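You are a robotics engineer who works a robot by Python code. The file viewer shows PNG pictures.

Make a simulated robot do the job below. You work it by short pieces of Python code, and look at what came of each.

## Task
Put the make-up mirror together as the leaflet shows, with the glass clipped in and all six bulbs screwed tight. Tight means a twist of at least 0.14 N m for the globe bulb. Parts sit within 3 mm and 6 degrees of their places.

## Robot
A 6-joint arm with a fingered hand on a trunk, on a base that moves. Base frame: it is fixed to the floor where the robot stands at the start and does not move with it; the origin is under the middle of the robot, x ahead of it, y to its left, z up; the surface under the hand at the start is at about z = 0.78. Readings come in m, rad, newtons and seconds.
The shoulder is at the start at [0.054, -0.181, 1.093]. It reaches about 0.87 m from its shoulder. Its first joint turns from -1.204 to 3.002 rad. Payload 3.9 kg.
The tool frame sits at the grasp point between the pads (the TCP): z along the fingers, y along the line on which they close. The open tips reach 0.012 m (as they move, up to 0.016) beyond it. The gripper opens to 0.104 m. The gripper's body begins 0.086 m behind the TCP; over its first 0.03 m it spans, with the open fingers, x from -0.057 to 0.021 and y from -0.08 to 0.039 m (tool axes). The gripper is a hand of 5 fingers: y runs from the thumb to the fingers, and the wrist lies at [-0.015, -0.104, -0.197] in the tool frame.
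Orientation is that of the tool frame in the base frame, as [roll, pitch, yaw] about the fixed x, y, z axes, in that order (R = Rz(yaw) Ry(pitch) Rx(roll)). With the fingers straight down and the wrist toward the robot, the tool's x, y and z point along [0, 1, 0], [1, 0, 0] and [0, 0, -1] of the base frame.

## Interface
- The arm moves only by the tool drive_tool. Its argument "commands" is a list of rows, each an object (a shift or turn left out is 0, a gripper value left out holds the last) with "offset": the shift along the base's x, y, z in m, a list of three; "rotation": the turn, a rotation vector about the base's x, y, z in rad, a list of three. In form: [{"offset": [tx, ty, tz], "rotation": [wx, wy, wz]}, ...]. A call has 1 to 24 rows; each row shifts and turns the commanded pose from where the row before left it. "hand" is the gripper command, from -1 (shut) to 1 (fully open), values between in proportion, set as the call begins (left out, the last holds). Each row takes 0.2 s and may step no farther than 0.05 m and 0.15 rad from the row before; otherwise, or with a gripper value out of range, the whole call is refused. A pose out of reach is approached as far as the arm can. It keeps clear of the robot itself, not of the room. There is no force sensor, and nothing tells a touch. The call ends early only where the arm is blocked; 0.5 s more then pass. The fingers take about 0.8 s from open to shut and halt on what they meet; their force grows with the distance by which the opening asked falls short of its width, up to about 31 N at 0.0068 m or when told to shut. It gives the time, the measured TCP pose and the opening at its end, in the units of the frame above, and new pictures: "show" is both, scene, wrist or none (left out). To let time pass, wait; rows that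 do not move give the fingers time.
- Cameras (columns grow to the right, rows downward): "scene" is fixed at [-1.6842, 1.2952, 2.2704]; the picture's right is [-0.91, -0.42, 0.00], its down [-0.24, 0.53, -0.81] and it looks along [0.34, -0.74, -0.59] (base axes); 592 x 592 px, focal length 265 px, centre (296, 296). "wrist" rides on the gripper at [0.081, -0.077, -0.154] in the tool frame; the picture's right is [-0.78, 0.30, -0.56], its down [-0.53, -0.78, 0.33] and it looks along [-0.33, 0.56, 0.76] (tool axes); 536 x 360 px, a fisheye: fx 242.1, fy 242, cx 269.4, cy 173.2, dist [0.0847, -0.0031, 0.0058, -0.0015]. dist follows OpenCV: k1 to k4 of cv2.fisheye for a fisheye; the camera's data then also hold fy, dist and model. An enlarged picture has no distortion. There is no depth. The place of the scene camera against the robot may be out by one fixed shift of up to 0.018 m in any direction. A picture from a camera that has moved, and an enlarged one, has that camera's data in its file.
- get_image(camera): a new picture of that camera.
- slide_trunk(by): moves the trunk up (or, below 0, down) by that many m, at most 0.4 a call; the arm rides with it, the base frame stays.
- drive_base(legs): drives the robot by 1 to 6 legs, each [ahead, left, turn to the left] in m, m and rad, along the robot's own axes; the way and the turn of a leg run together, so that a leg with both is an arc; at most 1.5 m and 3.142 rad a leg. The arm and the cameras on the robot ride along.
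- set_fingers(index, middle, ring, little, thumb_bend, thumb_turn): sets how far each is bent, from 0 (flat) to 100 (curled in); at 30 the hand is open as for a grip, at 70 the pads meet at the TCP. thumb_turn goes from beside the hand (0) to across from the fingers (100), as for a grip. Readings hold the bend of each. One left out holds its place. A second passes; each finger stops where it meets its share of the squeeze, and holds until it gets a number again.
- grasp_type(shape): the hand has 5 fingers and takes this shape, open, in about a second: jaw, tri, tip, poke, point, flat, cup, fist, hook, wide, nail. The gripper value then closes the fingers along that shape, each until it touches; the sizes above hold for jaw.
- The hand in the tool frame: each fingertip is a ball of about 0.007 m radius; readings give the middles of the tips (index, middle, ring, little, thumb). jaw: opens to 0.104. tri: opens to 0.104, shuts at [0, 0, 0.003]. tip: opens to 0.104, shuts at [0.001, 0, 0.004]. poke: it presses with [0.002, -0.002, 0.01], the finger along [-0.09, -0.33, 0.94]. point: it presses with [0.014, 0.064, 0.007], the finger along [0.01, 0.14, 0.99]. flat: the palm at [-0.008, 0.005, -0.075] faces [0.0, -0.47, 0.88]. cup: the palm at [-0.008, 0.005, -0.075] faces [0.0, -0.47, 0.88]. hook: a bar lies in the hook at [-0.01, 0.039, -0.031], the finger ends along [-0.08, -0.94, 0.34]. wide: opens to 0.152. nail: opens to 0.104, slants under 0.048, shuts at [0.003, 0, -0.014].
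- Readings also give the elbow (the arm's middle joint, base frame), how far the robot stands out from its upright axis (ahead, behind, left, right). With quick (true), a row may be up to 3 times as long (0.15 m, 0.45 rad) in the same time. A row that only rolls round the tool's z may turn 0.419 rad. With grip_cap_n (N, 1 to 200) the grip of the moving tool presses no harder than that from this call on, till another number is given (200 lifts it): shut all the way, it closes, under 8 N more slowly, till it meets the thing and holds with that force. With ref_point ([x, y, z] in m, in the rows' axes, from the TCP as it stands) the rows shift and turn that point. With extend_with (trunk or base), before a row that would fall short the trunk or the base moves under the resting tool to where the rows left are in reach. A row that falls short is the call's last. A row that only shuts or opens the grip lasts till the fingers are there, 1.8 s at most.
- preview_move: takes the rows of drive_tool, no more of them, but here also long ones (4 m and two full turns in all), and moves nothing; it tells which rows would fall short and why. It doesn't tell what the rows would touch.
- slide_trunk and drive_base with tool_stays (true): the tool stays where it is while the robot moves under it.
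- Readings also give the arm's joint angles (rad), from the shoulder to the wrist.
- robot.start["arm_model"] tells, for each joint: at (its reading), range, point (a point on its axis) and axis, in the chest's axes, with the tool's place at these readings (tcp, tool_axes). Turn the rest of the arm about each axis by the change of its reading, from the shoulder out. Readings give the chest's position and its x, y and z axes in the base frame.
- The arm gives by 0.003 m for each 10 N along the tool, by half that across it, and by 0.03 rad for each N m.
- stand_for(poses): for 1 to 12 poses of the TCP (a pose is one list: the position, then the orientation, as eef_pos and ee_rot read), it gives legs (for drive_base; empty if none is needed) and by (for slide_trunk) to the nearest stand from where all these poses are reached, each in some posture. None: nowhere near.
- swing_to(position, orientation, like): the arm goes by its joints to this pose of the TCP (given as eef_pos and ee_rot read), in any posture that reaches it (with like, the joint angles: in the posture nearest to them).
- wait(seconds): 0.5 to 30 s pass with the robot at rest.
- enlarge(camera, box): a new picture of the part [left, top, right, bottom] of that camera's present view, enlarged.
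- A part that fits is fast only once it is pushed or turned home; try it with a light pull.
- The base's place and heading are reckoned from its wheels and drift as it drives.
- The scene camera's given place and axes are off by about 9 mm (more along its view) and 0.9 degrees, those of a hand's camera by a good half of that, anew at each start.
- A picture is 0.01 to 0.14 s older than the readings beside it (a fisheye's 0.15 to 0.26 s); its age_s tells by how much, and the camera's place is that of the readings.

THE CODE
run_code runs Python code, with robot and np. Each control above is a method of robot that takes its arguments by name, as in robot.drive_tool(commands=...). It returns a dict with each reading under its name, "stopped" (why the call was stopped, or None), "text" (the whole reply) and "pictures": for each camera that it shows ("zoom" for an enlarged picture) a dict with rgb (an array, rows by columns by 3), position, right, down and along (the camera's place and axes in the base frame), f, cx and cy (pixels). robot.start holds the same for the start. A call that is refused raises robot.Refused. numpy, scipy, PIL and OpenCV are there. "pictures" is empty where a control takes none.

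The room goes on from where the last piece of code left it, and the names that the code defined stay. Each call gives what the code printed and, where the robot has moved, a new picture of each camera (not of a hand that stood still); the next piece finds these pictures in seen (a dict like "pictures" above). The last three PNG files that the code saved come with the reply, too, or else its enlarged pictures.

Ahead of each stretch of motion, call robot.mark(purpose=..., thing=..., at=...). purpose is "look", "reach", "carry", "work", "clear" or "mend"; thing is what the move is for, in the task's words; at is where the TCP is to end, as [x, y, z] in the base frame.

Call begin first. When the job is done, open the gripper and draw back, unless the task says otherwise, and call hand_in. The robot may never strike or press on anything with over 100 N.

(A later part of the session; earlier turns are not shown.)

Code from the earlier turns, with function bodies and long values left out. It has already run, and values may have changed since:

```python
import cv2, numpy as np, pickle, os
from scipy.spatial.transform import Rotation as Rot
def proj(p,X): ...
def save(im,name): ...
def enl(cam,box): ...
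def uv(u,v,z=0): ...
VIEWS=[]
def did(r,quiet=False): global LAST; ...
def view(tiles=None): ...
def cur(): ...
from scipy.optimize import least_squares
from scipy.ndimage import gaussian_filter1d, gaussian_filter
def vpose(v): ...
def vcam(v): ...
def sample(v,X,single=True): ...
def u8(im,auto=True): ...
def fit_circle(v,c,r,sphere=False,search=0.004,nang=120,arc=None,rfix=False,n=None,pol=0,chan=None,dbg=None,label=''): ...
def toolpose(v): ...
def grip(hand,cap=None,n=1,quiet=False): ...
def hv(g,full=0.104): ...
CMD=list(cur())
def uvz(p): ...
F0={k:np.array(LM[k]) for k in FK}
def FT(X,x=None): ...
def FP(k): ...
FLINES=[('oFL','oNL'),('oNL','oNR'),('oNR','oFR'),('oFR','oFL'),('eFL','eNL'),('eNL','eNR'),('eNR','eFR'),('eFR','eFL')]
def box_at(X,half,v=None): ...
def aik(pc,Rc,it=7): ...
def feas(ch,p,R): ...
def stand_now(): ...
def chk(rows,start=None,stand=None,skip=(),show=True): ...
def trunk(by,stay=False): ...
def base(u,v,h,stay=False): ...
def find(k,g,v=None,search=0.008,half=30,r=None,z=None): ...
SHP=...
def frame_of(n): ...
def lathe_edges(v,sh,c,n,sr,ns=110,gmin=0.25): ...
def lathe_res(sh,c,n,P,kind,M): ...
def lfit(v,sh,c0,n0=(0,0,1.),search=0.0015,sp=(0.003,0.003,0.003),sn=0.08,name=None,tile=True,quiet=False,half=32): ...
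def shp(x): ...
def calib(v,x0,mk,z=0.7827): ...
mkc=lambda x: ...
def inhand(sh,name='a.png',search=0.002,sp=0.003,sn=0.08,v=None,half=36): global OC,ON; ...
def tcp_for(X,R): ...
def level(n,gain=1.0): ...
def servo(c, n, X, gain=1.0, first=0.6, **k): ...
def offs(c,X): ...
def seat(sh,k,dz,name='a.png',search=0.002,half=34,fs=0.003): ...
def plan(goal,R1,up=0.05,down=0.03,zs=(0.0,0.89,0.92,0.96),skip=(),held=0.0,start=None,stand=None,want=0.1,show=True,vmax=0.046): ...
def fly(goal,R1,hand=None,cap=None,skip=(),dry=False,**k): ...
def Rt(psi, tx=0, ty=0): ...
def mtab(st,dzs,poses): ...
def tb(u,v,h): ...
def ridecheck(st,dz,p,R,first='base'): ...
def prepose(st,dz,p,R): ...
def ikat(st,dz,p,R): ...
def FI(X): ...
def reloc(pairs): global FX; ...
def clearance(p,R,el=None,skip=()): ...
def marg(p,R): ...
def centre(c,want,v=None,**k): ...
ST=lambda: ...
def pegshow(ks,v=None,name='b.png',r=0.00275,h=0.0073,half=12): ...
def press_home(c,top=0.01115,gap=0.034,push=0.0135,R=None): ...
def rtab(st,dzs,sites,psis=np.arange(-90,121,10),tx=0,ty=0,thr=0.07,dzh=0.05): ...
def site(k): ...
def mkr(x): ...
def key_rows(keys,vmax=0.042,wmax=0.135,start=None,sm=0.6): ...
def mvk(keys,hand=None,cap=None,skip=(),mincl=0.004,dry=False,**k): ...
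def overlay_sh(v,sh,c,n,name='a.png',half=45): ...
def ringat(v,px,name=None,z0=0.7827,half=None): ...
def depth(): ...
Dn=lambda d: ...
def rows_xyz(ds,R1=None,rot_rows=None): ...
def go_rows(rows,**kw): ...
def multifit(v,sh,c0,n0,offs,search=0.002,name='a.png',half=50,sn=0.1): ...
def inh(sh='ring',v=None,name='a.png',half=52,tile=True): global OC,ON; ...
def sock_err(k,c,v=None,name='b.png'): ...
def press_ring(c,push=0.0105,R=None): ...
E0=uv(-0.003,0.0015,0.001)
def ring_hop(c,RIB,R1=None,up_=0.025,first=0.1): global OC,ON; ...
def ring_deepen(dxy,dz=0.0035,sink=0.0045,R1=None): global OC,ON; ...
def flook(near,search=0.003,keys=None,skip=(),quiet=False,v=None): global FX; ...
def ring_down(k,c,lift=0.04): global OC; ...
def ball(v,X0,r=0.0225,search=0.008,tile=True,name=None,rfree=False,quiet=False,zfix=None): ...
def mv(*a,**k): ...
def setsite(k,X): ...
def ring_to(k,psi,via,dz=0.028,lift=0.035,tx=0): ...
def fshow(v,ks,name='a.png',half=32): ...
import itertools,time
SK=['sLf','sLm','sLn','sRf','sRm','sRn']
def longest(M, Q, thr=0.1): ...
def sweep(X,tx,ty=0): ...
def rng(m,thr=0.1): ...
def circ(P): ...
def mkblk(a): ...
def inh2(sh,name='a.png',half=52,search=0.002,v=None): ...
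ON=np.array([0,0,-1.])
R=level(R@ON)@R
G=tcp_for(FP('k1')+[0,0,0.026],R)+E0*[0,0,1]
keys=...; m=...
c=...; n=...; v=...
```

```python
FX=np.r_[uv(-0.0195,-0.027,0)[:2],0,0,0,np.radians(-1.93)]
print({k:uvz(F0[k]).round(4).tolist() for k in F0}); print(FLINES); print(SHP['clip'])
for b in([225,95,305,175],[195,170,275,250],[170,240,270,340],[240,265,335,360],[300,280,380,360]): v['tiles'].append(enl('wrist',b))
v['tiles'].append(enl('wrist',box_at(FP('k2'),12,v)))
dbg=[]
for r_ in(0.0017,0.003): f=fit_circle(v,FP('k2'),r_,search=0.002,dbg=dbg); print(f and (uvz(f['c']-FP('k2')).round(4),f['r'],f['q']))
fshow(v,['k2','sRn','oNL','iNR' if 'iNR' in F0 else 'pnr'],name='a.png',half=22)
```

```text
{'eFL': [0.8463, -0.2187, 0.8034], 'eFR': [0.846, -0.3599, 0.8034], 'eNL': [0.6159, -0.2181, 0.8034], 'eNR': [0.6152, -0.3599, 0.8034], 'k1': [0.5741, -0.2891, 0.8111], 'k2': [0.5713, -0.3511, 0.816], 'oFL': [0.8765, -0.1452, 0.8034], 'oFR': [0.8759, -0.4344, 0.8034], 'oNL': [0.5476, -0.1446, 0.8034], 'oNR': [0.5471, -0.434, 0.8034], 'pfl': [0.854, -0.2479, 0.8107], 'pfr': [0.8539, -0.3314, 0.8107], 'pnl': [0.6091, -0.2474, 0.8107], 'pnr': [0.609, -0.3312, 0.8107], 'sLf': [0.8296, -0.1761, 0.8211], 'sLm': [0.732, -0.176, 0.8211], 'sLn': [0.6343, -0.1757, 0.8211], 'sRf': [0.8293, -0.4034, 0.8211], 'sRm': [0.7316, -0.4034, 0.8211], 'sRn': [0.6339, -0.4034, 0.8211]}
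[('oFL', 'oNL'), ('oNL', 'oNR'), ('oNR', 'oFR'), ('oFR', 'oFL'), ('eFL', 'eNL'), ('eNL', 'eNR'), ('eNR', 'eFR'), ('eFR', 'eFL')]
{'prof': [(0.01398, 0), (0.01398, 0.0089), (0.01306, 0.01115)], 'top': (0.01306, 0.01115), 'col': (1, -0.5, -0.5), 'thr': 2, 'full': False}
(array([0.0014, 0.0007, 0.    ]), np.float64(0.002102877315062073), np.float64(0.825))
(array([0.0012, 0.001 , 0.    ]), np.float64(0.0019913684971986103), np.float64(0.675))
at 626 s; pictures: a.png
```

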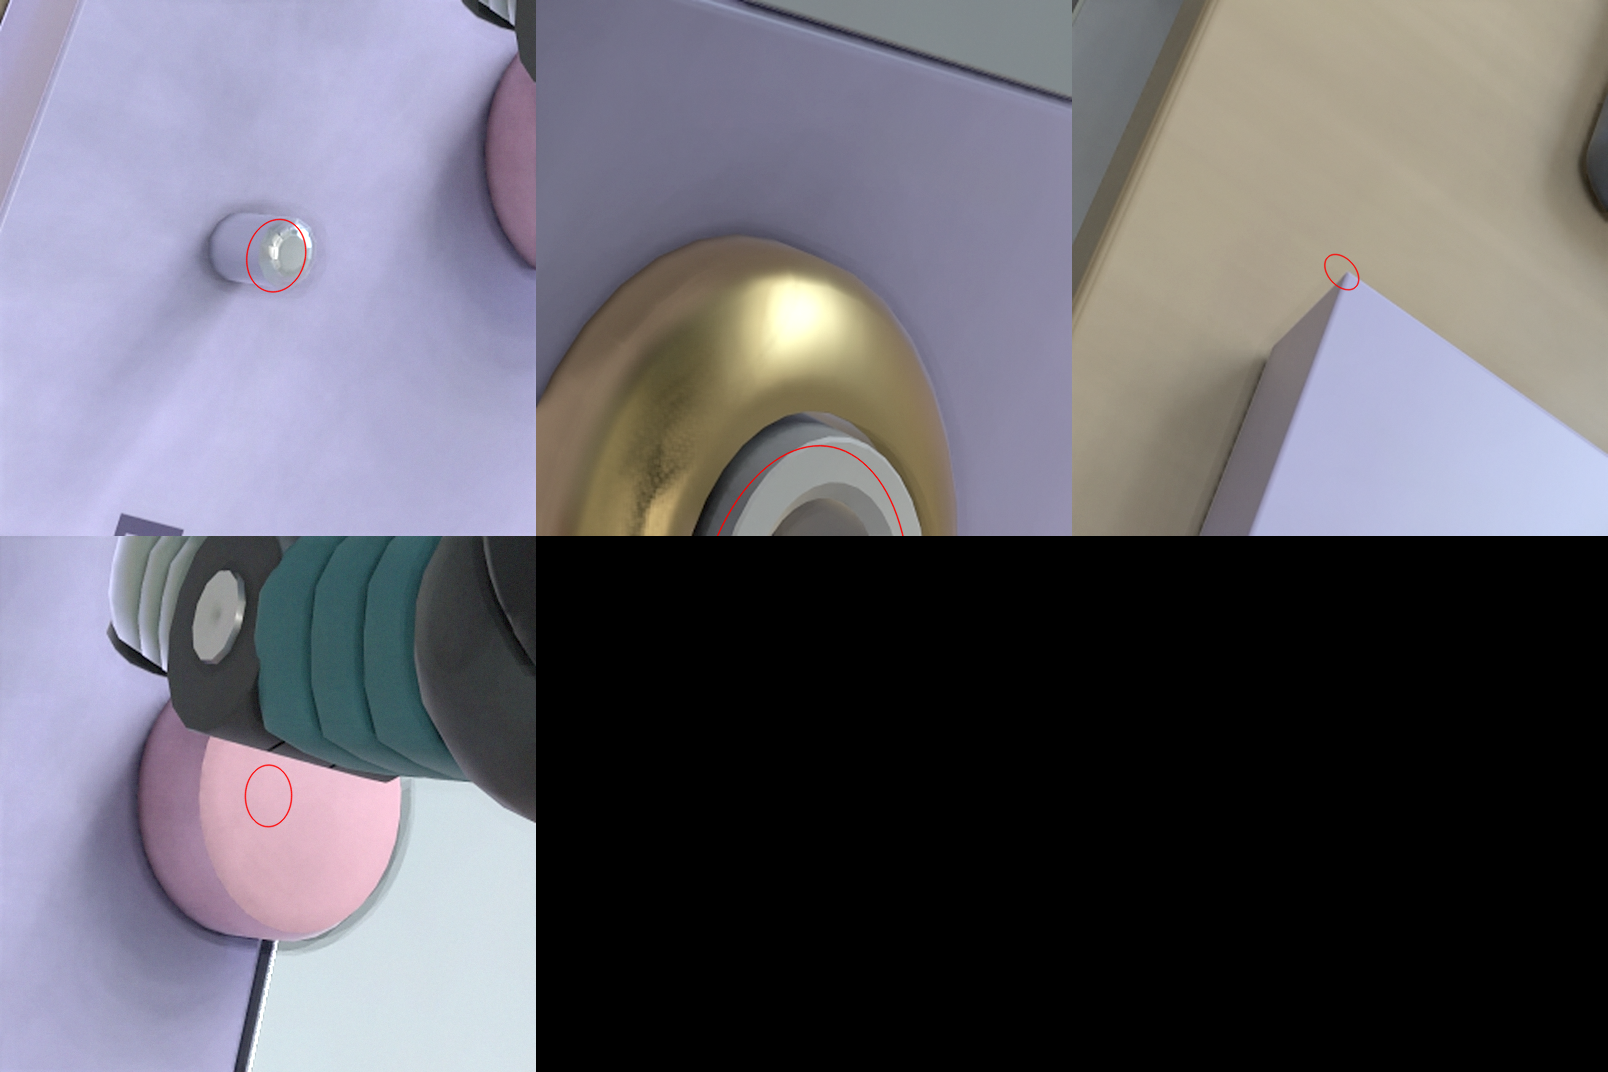

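```python
def fcurves(skip=()):
    P=[];T=[];Nm=[]
    def cir(k,r,dz=0,n=40):
        if k in skip: return
        A=np.linspace(0,2*np.pi,n,endpoint=False); D=np.c_[np.cos(A),np.sin(A),0*A]; P.extend(F0[k]+[0,0,dz]+D*r); T.extend(np.c_[-D[:,1],D[:,0],0*A]); Nm.extend([k]*n)
    for k in SK: cir(k,0.0119,n=48)
    cir('k1',0.0047,n=24); cir('k2',0.0021,n=16)
    for k in('pfl','pfr','pnl','pnr'): cir(k,0.01306,0.8034+0.01115-0.8107+CLZ,n=30)
    for a,b in FLINES[:4]:
        if a+b in skip: continue
        d=F0[b]-F0[a]; L=np.linalg.norm(d); ts=np.arange(0.004,L-0.003,0.005); P.extend(F0[a]+ts[:,None]*d/L); T.extend([d/L]*len(ts)); Nm.extend([a+b]*len(ts))
    return np.array(P),np.array(T),np.array(Nm)
CLZ=0.0
def FTm(X,x): 
    c0=FT(np.zeros(3),x); return X@Rot.from_rotvec(x[3:]).as_matrix().T+c0
def fedge(v,near,rad=0.2,search=0.003,skip=(),name=None,tile=True,zs=0.003,quiet=False):
    global FX
    P,Rc=vpose(v); cv=vcam(v); X0,T0,Nm=fcurves(skip); X=FTm(X0,FX); px=proj(cv,X); ok=(np.linalg.norm(X-near,axis=1)<rad)&(px[:,0]>4)&(px[:,0]<532)&(px[:,1]>4)&(px[:,1]<356)&((X-P)@Rc[:,2]>0.03)
    ok&=cv2.pointPolygonTest is not None; ok&=np.array([cv2.pointPolygonTest(HANDPOLY,(float(a),float(b)),False)<0 for a,b in px]); X0,T0,Nm,px=X0[ok],T0[ok],Nm[ok],px[ok]
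    if tile:
        left=np.ones(len(px),bool); 
        while left.sum()>5 and len(v['tiles'])<16:
            cand=px[left]; cnt=[(np.abs(cand-c_).max(1)<40).sum() for c_ in cand]; c_=cand[int(np.argmax(cnt))]; c_=cand[np.abs(cand-c_).max(1)<40]; c_=(c_.max(0)+c_.min(0))/2; c_=np.clip(c_,46,[490,314])
            v['tiles'].append(enl('wrist',[c_[0]-46,c_[1]-46,c_[0]+46,c_[1]+46])); left&=np.abs(px-c_).max(1)>40.5
    F_0=FX.copy()
    def prof(x,sr):
        X=FTm(X0,x); T=T0@Rot.from_rotvec(x[3:]).as_matrix().T; W=X-P; W/=np.linalg.norm(W,axis=1,keepdims=True); N=np.cross(T,W); N/=np.linalg.norm(N,axis=1,keepdims=True); o=np.arange(-sr-0.0008,sr+0.0008,0.00006)
        im=sum(sample(v,X[:,None]+T[:,None]*w+N[:,None]*o[None,:,None]) for w in(-0.0002,0.0002))/2; im=np.sqrt(np.maximum(im,0))*16; g=np.linalg.norm(gaussian_filter1d(im,2.2,axis=1,order=1),axis=2); return X,T,N,o,g
    X,T,N,o,g=prof(FX,search*1.6); gn=np.minimum(gaussian_filter1d(g,3,axis=1)/(g.max(1,keepdims=True)+0.3),0.6); ds=np.arange(-search,search+1e-9,0.0004); DD=np.array([d for d in itertools.product(ds,ds,np.arange(-zs,zs+1e-9,0.0006))])
    ii=np.clip(np.round((DD@N.T-o[0])/0.00006).astype(int),0,len(o)-1); sc=gn[np.arange(len(N)),ii].mean(1)-0.002*(np.linalg.norm(DD,axis=1)/search)**2; FX=FX+np.r_[DD[sc.argmax()],0,0,0]
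    for sr in(0.0006,0.0004,0.0003):
        X,T,N,o,g=prof(FX,sr); j=13+g[:,13:-13].argmax(1); i=np.arange(len(j)); gd=(g[i,j]>0.25)&(j>13)&(j<len(o)-14); den=g[i,j-1]-2*g[i,j]+g[i,j+1]
        E=X+N*(o[j]+0.00006*0.5*(g[i,j-1]-g[i,j+1])/np.minimum(den,-1e-9))[:,None]; M=np.cross(T,E-P); M/=np.linalg.norm(M,axis=1,keepdims=True); wt=np.minimum(1,0.2/np.linalg.norm(X-P,axis=1))
        def res(x): r=((FTm(X0[gd],x)-P)*M[gd]).sum(1)*wt[gd]/0.00008; return np.r_[np.sign(r)*np.sqrt(2*np.log1p(r*r/2))*0.5,(x[:3]-F_0[:3])/[0.004,0.004,zs],x[3:5]/0.003,(x[5]-F_0[5])/0.01]
        s=least_squares(res,FX,x_scale=[.001]*3+[.005]*3); FX=s.x
    inl=np.zeros(len(X0),bool); inl[gd]=np.abs(s.fun[:-6])<0.75; cov=np.linalg.inv(s.jac.T@s.jac); Q=FI(near); J=np.array([(FT(Q,FX+e*1e-5)-FT(Q,FX))/1e-5 for e in np.eye(6)]).T; sd=np.sqrt(np.diag(J@cov@J.T))
    if not quiet: print('frame',{str(k):'%d/%d'%(inl[Nm==k].sum(),(Nm==k).sum()) for k in dict.fromkeys(Nm)},'shift',(uvz(FX[:3])*1000).round(1),'rot',np.degrees(uvz(FX[3:])).round(2),'sd mm',(sd*1000).round(2))
    if name:
        im=cv2.resize(u8(v['cam']['rgb'].astype(float)**0.7*5.5),None,fx=2,fy=2,interpolation=cv2.INTER_CUBIC)
        for p,i in zip(proj(cv,FTm(X0,FX)),inl): cv2.circle(im,(int(p[0]*2),int(p[1]*2)),1,(0,220,0) if i else (255,0,0),-1)
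        save(im,name)
    return inl.mean()
HANDPOLY=np.array([(268,180),(280,158),(300,143),(345,130),(375,138),(470,215),(536,220),(536,360),(412,360),(405,318),(368,265),(310,288),(262,280),(250,262),(255,250),(295,248),(322,208),(325,190),(290,201)],np.int32)
print(np.abs(FTm(F0['k1'][None],FX)-FP('k1')).max())
fedge(v,FP('k1'),name='a.png',skip=('k1',)); print((uvz(c-FP('k1'))*1000).round(1))
fedge(v,FP('k1'),tile=False,skip=('k1','k2')); print((uvz(c-FP('k1'))*1000).round(1)); f=fit_circle(v,FP('k2'),0.0021,search=0.001); print(uvz(f['c']-FP('k2')).round(5),f['r'],f['q'])
```

```text
2.7755575615628914e-17
frame {'sRn': '5/9', 'k2': '15/16', 'pnl': '12/23', 'pnr': '12/18', 'oFLoNL': '11/13', 'oNLoNR': '53/53'} shift [-18.7 -26.4   1.1] rot [-0.23 -0.04 -1.89] sd mm [0.07 0.06 0.16]
[-1.3 -2.7 28.2]
frame {'sRn': '10/10', 'pnl': '10/23', 'pnr': '5/17', 'oFLoNL': '11/13', 'oNLoNR': '53/53'} shift [-18.5 -26.    0.8] rot [-0.2  -0.08 -1.88] sd mm [0.07 0.08 0.17]
[-1.4 -3.1 28.6]
[-0.0003 -0.0003  0.    ] 0.0018228033209279585 0.6666666666666666
at 626 s; pictures: a.png
```

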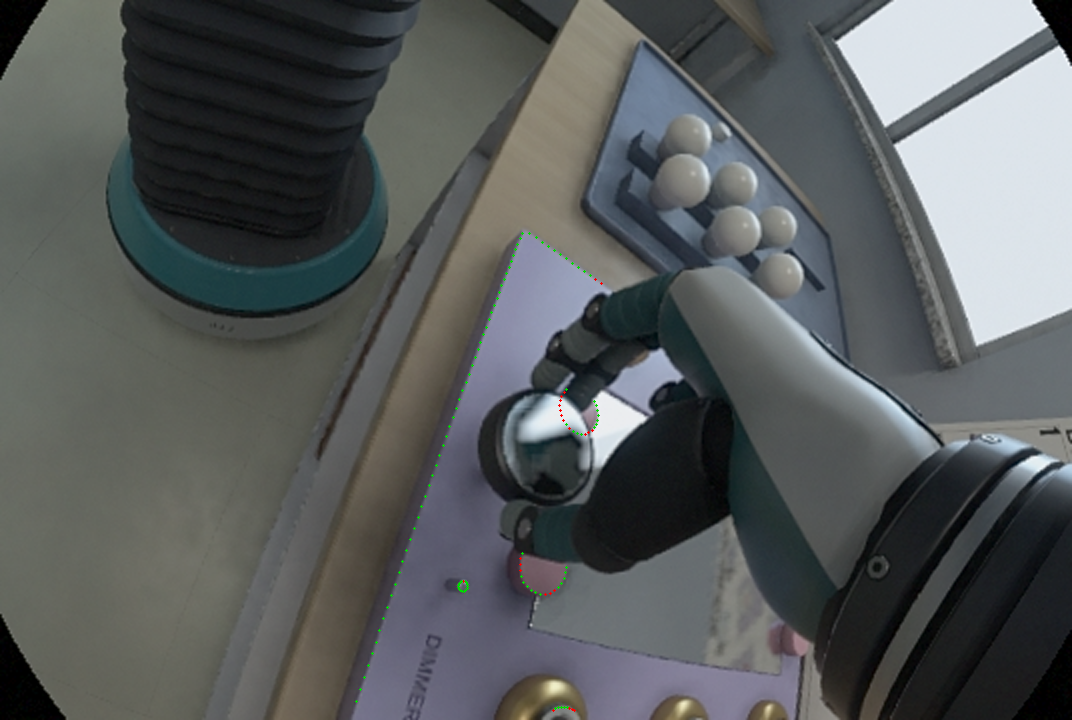

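```python
fedge(v,FP('k1'),tile=False,skip=('k1',),quiet=True)
def servo2(c,n,X,slow=0.002,**k):
    dR=level(n); p_,R_=toolpose(VIEWS[-1]); r_=c-p_; d=np.array(X)-c+r_-dR@r_
    keys=[(CMD[0]+d*[1,1,0.6],dR@CMD[1],0.012),(CMD[0]+d+[0,0,slow],dR@CMD[1],0.010),(CMD[0]+d,dR@CMD[1],0.004)]
    return mvk(keys,sm=0.4,**k)
servo2(c,n,FP('k1')+[0,0,0.0025])
v=view(); c,n,q=inh('blk',v=v); fedge(v,FP('k1'),skip=('k1',),name='b.png'); print((uvz(c-FP('k1'))*1000).round(2))
```

```text
chk n 4 margin 0.21@0 dq 0.06 clear 0.202 b6@4
  t 626.9 tcp [ 0.5548 -0.3042  0.829 ] gap 0.0435  defl uvz mm [-0.8  2.3  2.8] rot [ 0.0026 -0.0058 -0.0002]
  fit bottom [ 0.5557 -0.3076  0.8143] tilt uv deg [-0.5  0. ] q 0.73
  in tool [-0.2 -2.6 14.6] [-0.002  0.003 -1.   ] pads at [10.6 10.1 11.6] gap 0.0435
frame {'k2': '11/16', 'pnl': '14/20', 'pnr': '15/18', 'oFLoNL': '11/14', 'oNLoNR': '47/51'} shift [-19.6 -25.8  -2. ] rot [-0.26 -0.06 -1.95] sd mm [0.08 0.07 0.17]
[1.22 1.92 5.45]
at 627 s; pictures: scene, wrist, a.png, b.png
```

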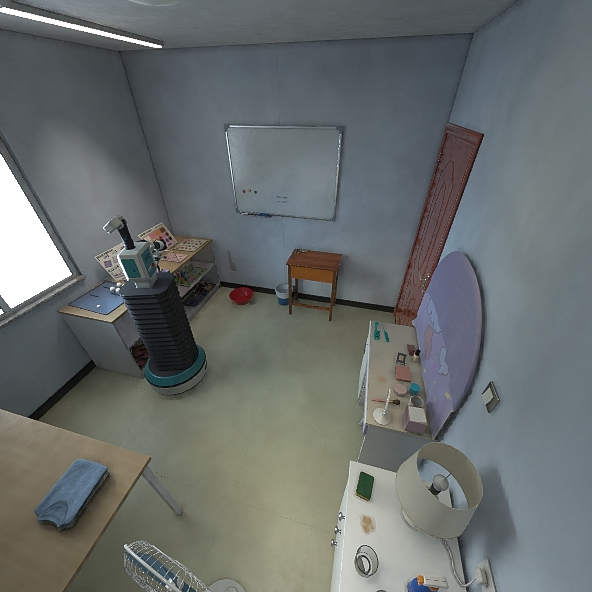

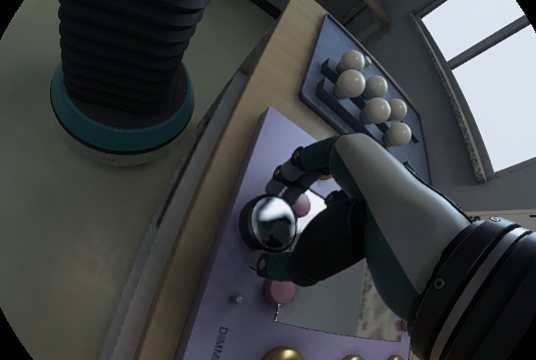

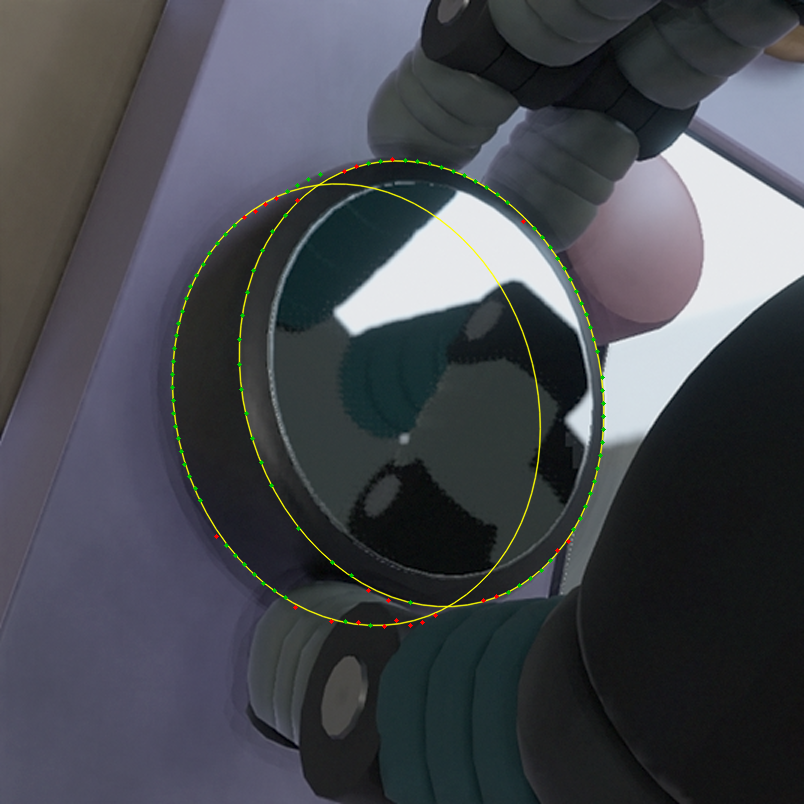

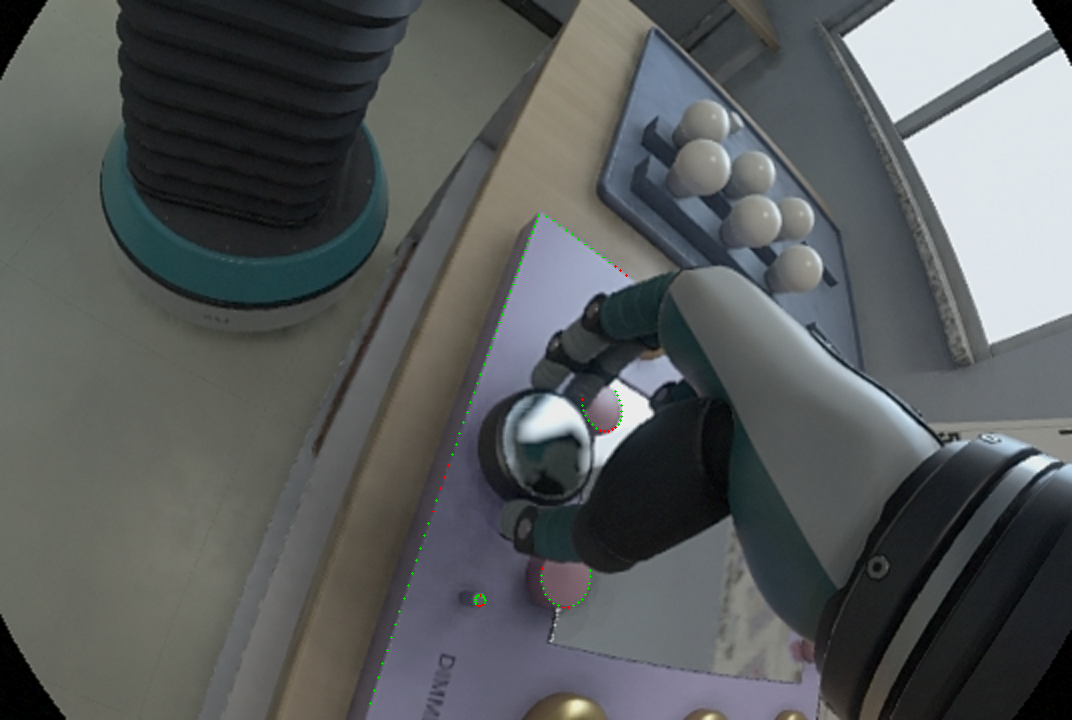

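```python
def rest(): did(robot.wait(seconds=0.5),quiet=True)
rest(); print(uvz(cur()[0]))
v=view(); c,n,q=inh('blk',v=v); fedge(v,FP('k1'),skip=('k1',),name='b.png'); print((uvz(c-FP('k1'))*1000).round(2))
for sk in(('k1','pnl','pnr'),('k1','k2'),('k1','oNLoNR')):
    F_=FX.copy(); fedge(v,FP('k1'),skip=sk,tile=False,search=0.001); print((uvz(c-FP('k1'))*1000).round(2)); FX=F_
```

```text
[ 0.5549 -0.3045  0.8292]
  fit bottom [ 0.5558 -0.3079  0.8146] tilt uv deg [-0.5  0.2] q 0.73
  in tool [-0.2 -2.7 14.5] [-0.001  0.005 -1.   ] pads at [10.5 10.1 11.5] gap 0.0435
frame {'k2': '13/16', 'pnl': '12/19', 'pnr': '13/17', 'oFLoNL': '11/14', 'oNLoNR': '43/51'} shift [-19.8 -26.9  -0.4] rot [-0.31 -0.05 -1.98] sd mm [0.09 0.07 0.18]
[1.34 2.57 4.13]
frame {'k2': '12/16', 'oFLoNL': '11/14', 'oNLoNR': '50/51'} shift [-19.7 -26.8  -0.9] rot [-0.23  0.02 -1.97] sd mm [0.12 0.09 0.32]
[1.31 2.49 4.38]
frame {'pnl': '18/19', 'pnr': '9/19', 'oFLoNL': '11/14', 'oNLoNR': '43/51'} shift [-19.8 -27.1  -0.3] rot [-0.27 -0.07 -1.97] sd mm [0.08 0.11 0.2 ]
[1.4  2.79 4.03]
frame {'k2': '12/16', 'pnl': '17/19', 'pnr': '17/19', 'oFLoNL': '10/14'} shift [-19.3 -26.7  -0.9] rot [-0.14 -0.06 -1.95] sd mm [0.17 0.09 0.26]
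[0.87 2.52 4.63]
at 627 s; pictures: scene, wrist, a.png, b.png
```

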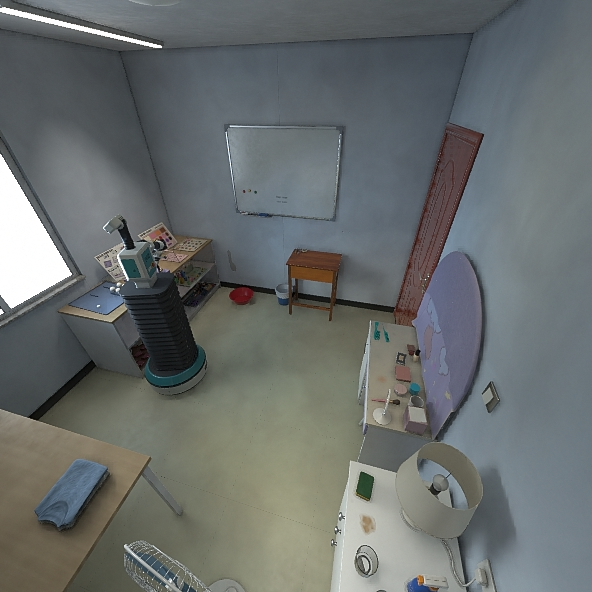

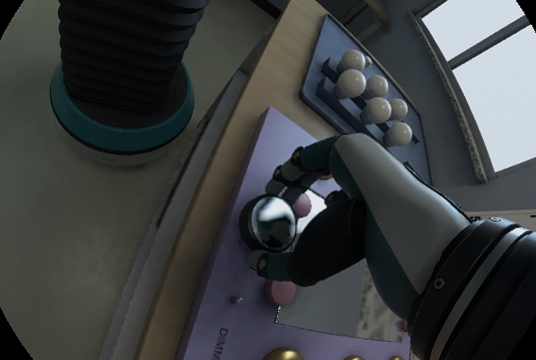

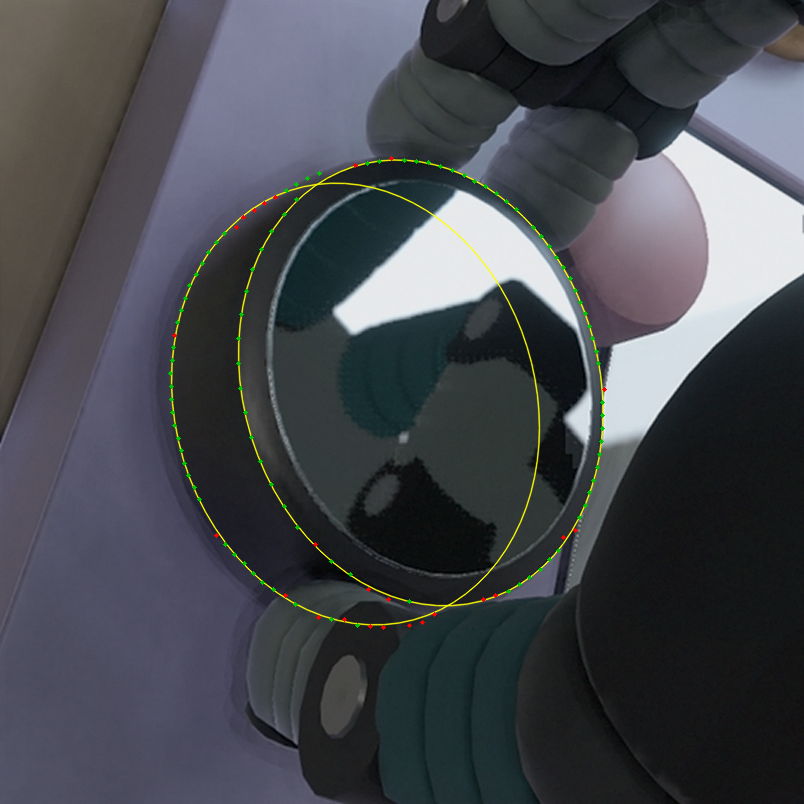

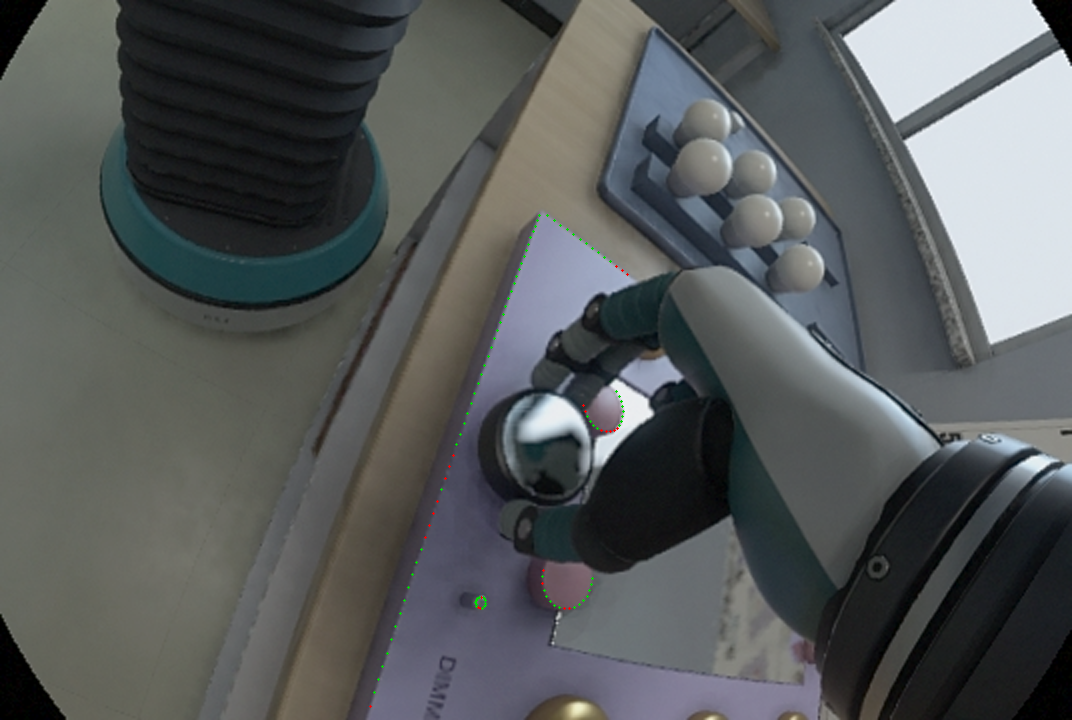

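```python
robot.mark(purpose='work',thing='magnifier',at=[float(x) for x in FP('k1')+[0,0,0.007]])
go_rows(rows_xyz([uv(-0.0012,-0.0025,-0.002),uv(0,0,-0.001),[0,0,0]]))
v=view(); c,n,q=inh('blk',v=v); fedge(v,FP('k1'),skip=('k1',)); print((uvz(c-FP('k1'))*1000).round(2))
F_=FX.copy(); fedge(v,FP('k1'),skip=('k1','oNLoNR'),tile=False,search=0.001); print((uvz(c-FP('k1'))*1000).round(2)); FX=F_
```

```text
chk n 3 margin 0.29@2 dq 0.03 clear 0.201 b6@0
  t 628.4 tcp [ 0.554  -0.309   0.8271] gap 0.0435  defl uvz mm [-0.4 -0.   3.9] rot [ 0.0004 -0.0076 -0.0002]
  fit bottom [ 0.5535 -0.3103  0.8129] tilt uv deg [-0.7 -0. ] q 0.58
  in tool [-0.2 -2.6 14.7] [-0.     0.002 -1.   ] pads at [10.6 10.1 11.7] gap 0.0435
frame {'k2': '14/16', 'pnl': '14/19', 'pnr': '16/17', 'oFLoNL': '10/14', 'oNLoNR': '45/51'} shift [-20.9 -26.7   2. ] rot [-0.22 -0.06 -2.03] sd mm [0.09 0.07 0.17]
[ 0.19 -0.06  0.05]
frame {'k2': '12/16', 'pnl': '16/18', 'pnr': '14/16', 'oFLoNL': '11/15'} shift [-20.5 -26.9   1.5] rot [-0.14 -0.01 -2.13] sd mm [0.17 0.09 0.26]
[-0.23 -0.14  0.42]
at 628 s; pictures: scene, wrist, a.png
```

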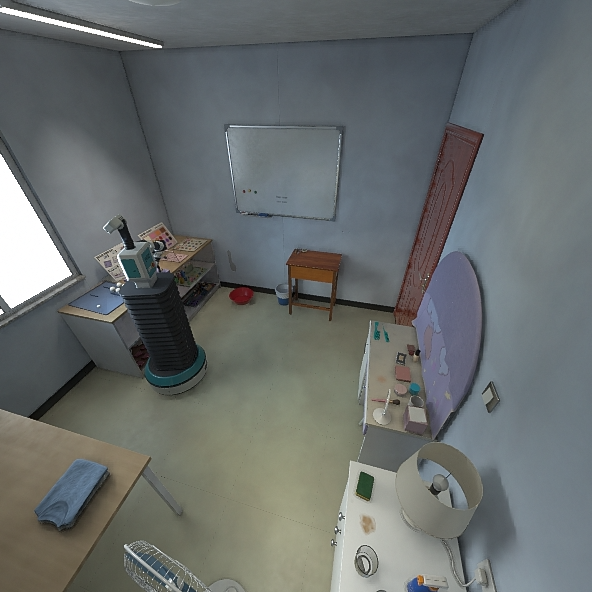

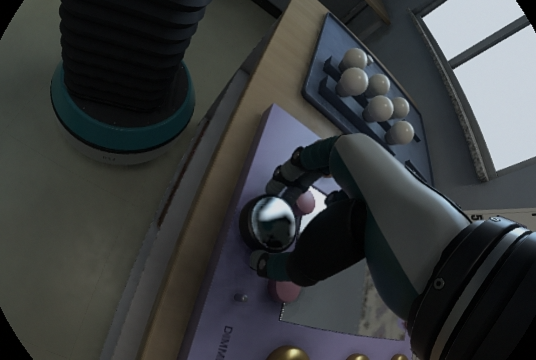

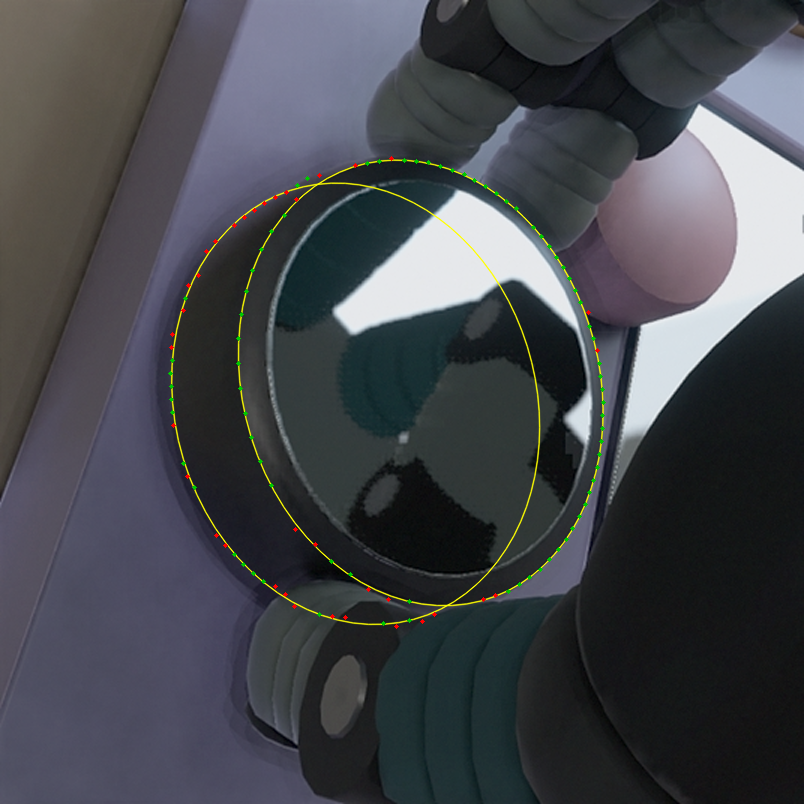

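```python
go_rows(rows_xyz([[0,0,-0.003],[0,0,-0.003],[0,0,-0.0028],[0,0,0]]))
v=view(); c,n,q=inh('blk',v=v); fedge(v,FP('k1'),skip=('k1',)); print((uvz(c-FP('k1'))*1000).round(2),'seat is at -7.7')
```

```text
chk n 4 margin 0.26@3 dq 0.02 clear 0.203 b6@3
  t 630.1 tcp [ 0.5535 -0.3075  0.8181] gap 0.0435  defl uvz mm [-0.9  1.5  3.7] rot [ 0.0024 -0.0078 -0.0002]
  fit bottom [ 0.555  -0.3101  0.8031] tilt uv deg [-3.3  0.3] q 0.74
  in tool [-1.2 -2.4 14.3] [ 0.048  0.002 -0.999] pads at [10.7  9.4 11.4] gap 0.0435
frame {'k2': '11/16', 'pnl': '11/17', 'pnr': '13/15', 'oFLoNL': '10/15', 'oNLoNR': '39/51'} shift [-20.3 -26.4  -0.1] rot [-0.22 -0.04 -1.94] sd mm [0.09 0.07 0.18]
[ 1.09  0.02 -7.71] seat is at -7.7
at 630 s; pictures: scene, wrist, a.png
```

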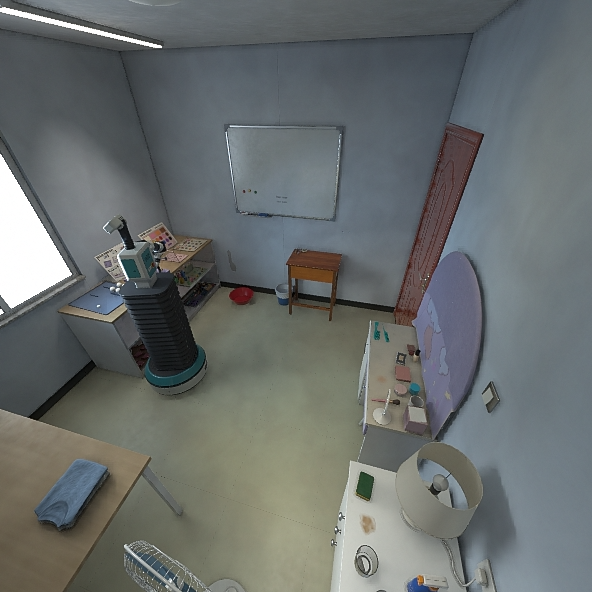

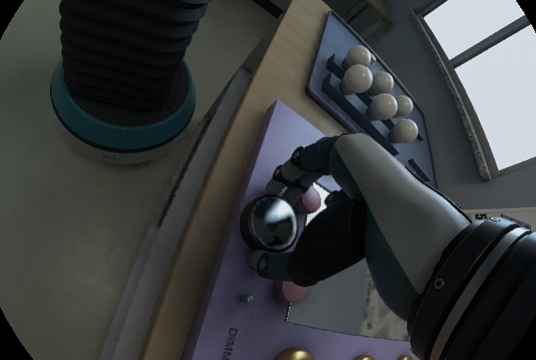

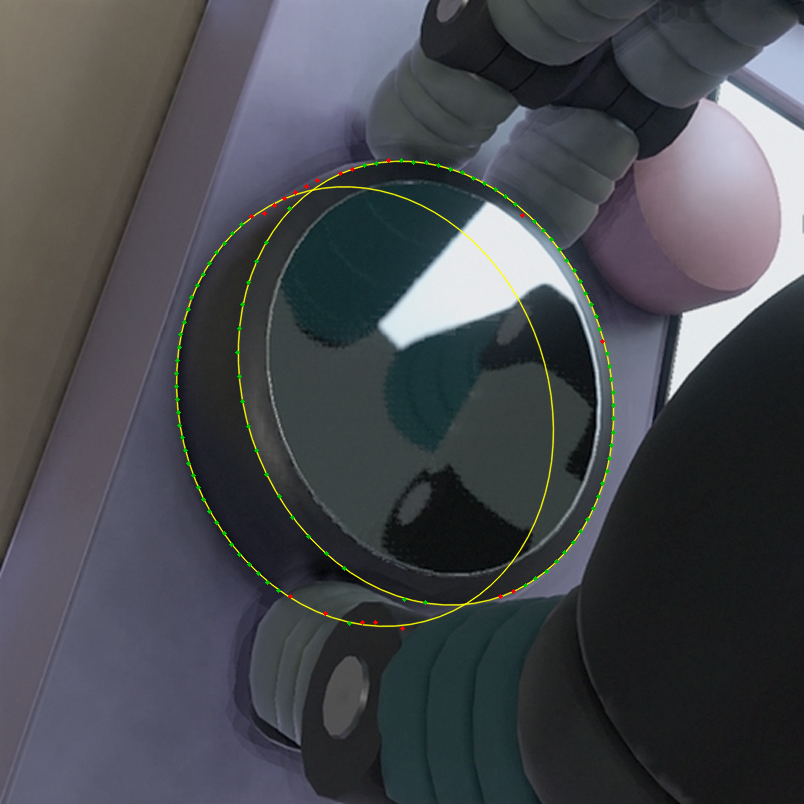

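```python
cK=FP('k1')-[0,0,0.0077]
robot.mark(purpose='work',thing='magnifier',at=[float(x) for x in cK+[0,0,0.026]])
press_home(cK+uv(0.0003,0,0),top=0.0146,gap=0.058,push=0.0155)
v=view(); fedge(v,FP('k1'),skip=('k1',)); cK=FP('k1')-[0,0,0.0077]; c,n,q=lfit(v,'blk',cK,search=0.001,name='a.png',half=52); print((uvz(c-cK)*1000).round(2))
```

```text
chk n 2 margin 0.26@0 dq 0.07 clear 0.203 b6@0
  t 632.1 tcp [ 0.5526 -0.3089  0.8342] gap 0.06  defl uvz mm [-2.2  1.5  1.9] rot [ 0.0006 -0.0056 -0.0002]
  chk n 5 margin 0.25@5 dq 0.03 clear 0.205 b6@5
  t 636.2 tcp [ 0.5542 -0.3097  0.8295] gap 0.0001  defl uvz mm [-0.6  0.7 12.7] rot [ 0.0049 -0.003   0.0038]
  force about 36 N
frame {'k2': '13/16', 'pnl': '8/17', 'pnr': '13/15', 'oFLoNL': '10/15', 'oNLoNR': '47/52'} shift [-19.7 -27.3   0.9] rot [-0.28 -0.05 -2.02] sd mm [0.08 0.07 0.18]
  fit bottom [ 0.5556 -0.3107  0.8025] tilt uv deg [0.2 0.2] q 0.64
[ 1.18  0.11 -1.69]
at 636 s; pictures: scene, wrist, a.png
```

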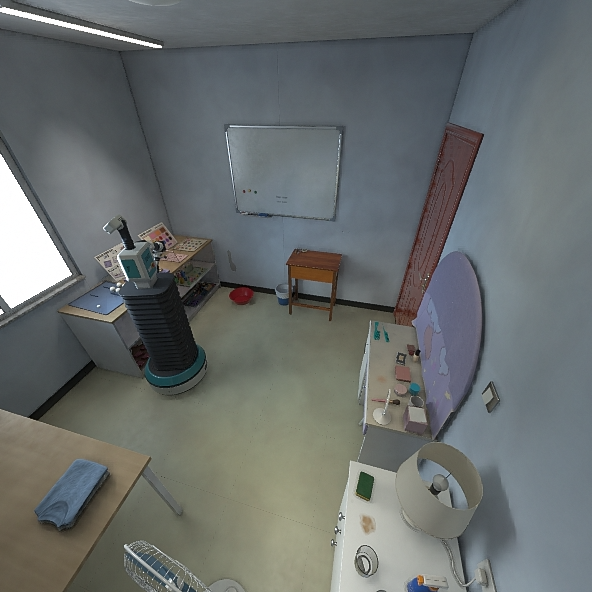

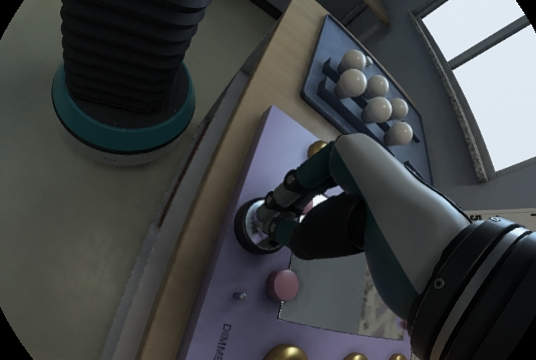

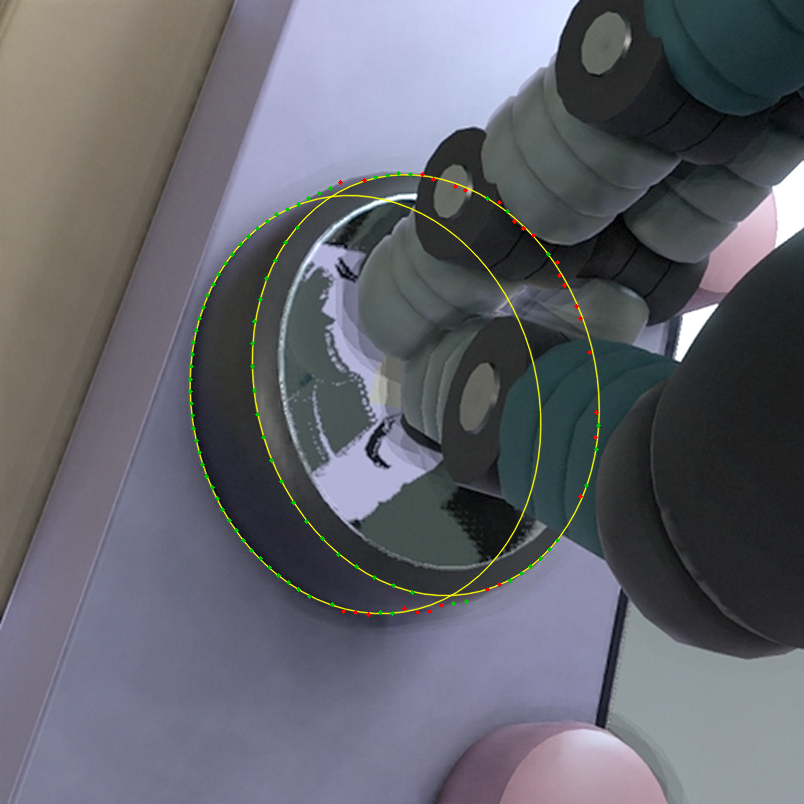

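```python
robot.mark(purpose='work',thing='magnifier',at=[float(x) for x in cK+[0,0,0.018]])
z_top=CMD[0][2]   # command while pressing
mv(CMD[0]+[0,0,0.0145],vmax=0.008)
grip(hv(0.059),10,quiet=True)
p0=cur()[0]; d=cK+[0,0,0.0128]-p0; print(uvz(d))
mv([CMD[0]+d*[0,0,1]+uv(0.0005,0.001,0)],vmax=0.007); grip(hv(0.0435),6,n=2,quiet=True)
v=view(); fedge(v,FP('k1'),skip=('k1',),quiet=True); cK=FP('k1')-[0,0,0.0077]; c,n,q=lfit(v,'blk',cK,search=0.001,half=52); p_,R_=toolpose(v); print('before',(uvz(c-cK)*1000).round(2),'in tool',((c-p_)@R_*1000).round(1))
go_rows(rows_xyz([[0,0,0.002],[0,0,0.002],[0,0,0]]))
v=view(); fedge(v,FP('k1'),skip=('k1',),quiet=True); cK=FP('k1')-[0,0,0.0077]; c,n,q=lfit(v,'blk',cK,search=0.002,name='a.png',half=52); p_,R_=toolpose(v); print('after',(uvz(c-cK)*1000).round(2),'in tool',((c-p_)@R_*1000).round(1))
```

```text
chk n 3 margin 0.25@0 dq 0.05 clear 0.204 b6@0
  t 637.3 tcp [ 0.5538 -0.3095  0.8347] gap 0.0001  defl uvz mm [-1.   1.   3.4] rot [ 0.0026 -0.0058  0.0018]
[ 0.0007 -0.0012 -0.0175]
  chk n 4 margin 0.25@4 dq 0.04 clear 0.203 b6@4
  t 639.8 tcp [ 0.5543 -0.3086  0.8162] gap 0.0578  defl uvz mm [-1.   0.8  2.4] rot [ 0.0046 -0.006   0.0018]
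  fit bottom [ 0.5541 -0.3089  0.8028] tilt uv deg [-0. -0.] q 0.79
before [ 1.23  0.27 -1.38] in tool [-0.8 -0.7 14.6]
  chk n 3 margin 0.25@0 dq 0.01 clear 0.204 b6@0
  t 643.1 tcp [ 0.5535 -0.3105  0.8216] gap 0.0448  defl uvz mm [-1.8 -1.1  3.8] rot [ 0.0026 -0.0058  0.0018]
  fit bottom [ 0.555  -0.3109  0.8025] tilt uv deg [-0.1 -0.1] q 0.77
after [ 1.3   0.3  -1.57] in tool [-0.7 -1.3 18.4]
at 643 s; pictures: scene, wrist, a.png
```

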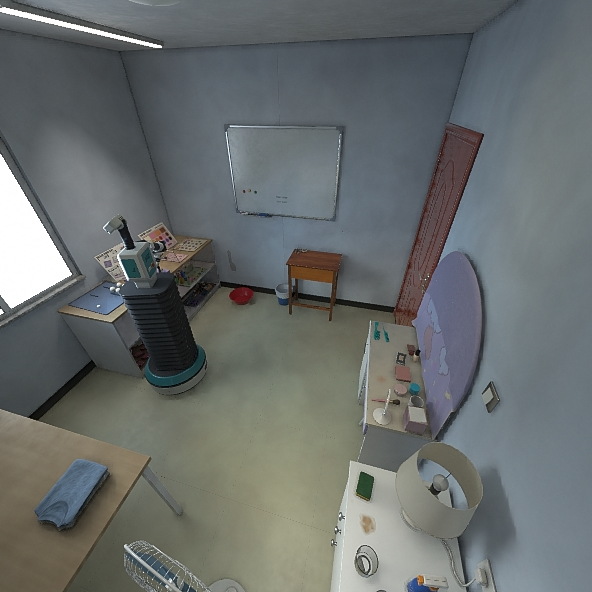

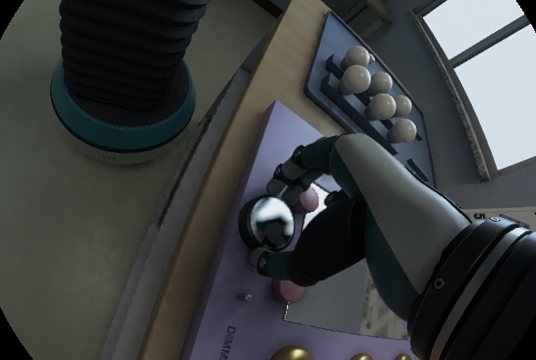

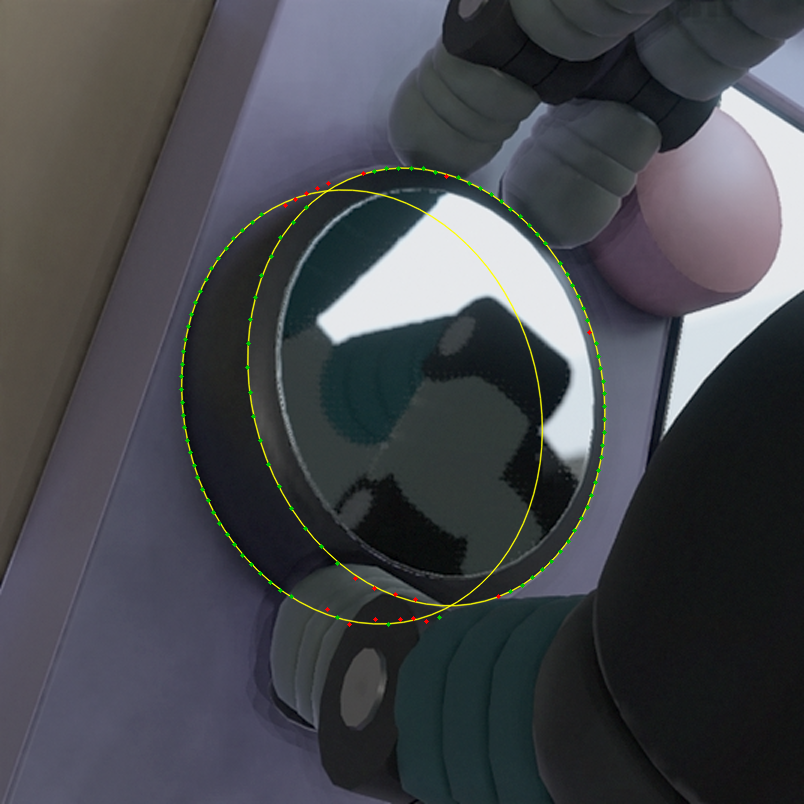

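```python
FX=np.r_[uv(-0.020,-0.027,0)[:2],0,0,0,np.radians(-1.95)]
cS=uv(0.7573,0.2322,0.783); R=Rt(70,0.5); G=cS+[0,0,0.042]+uv(-0.001,0.001,0)
print([marg(cS+[0,0,0.012],Rt(p)) for p in(50,60,70,80,90)])
robot.mark(purpose='reach',thing='knob',at=[float(x) for x in cS+[0,0,0.013]])
grip(hv(0.052),10,quiet=True)
mvk([(CMD[0]+[0,0,0.028],CMD[1],0.02),(uv(0.65,-0.19,0.875),Rt(92)),(uv(0.705,-0.05,0.90),Rt(82)),(uv(0.745,0.13,0.895),Rt(72)),(G+[0,0,0.015],R),(G,R,0.01)],vmax=0.044,hand=hv(0.036),cap=10)
rest(); v=view(); v['tiles'].append(enl('wrist',box_at(cS+[0,0,0.009],28,v))); save(u8(v['tiles'][-1]['rgb'].astype(float)**0.7*5.5),'a.png'); iK=len(VIEWS)-1
```

```text
[0.15, 0.22, 0.29, 0.35, 0.29]
  chk n 18 margin 0.24@3 dq 0.16 clear 0.026 b5@8
  t 648.5 tcp [0.7549 0.2347 0.8296] gap 0.0351  defl uvz mm [-1.4  1.5  4.6] rot [0.0002 0.001  0.002 ]
at 649 s; pictures: scene, wrist, a.png
```

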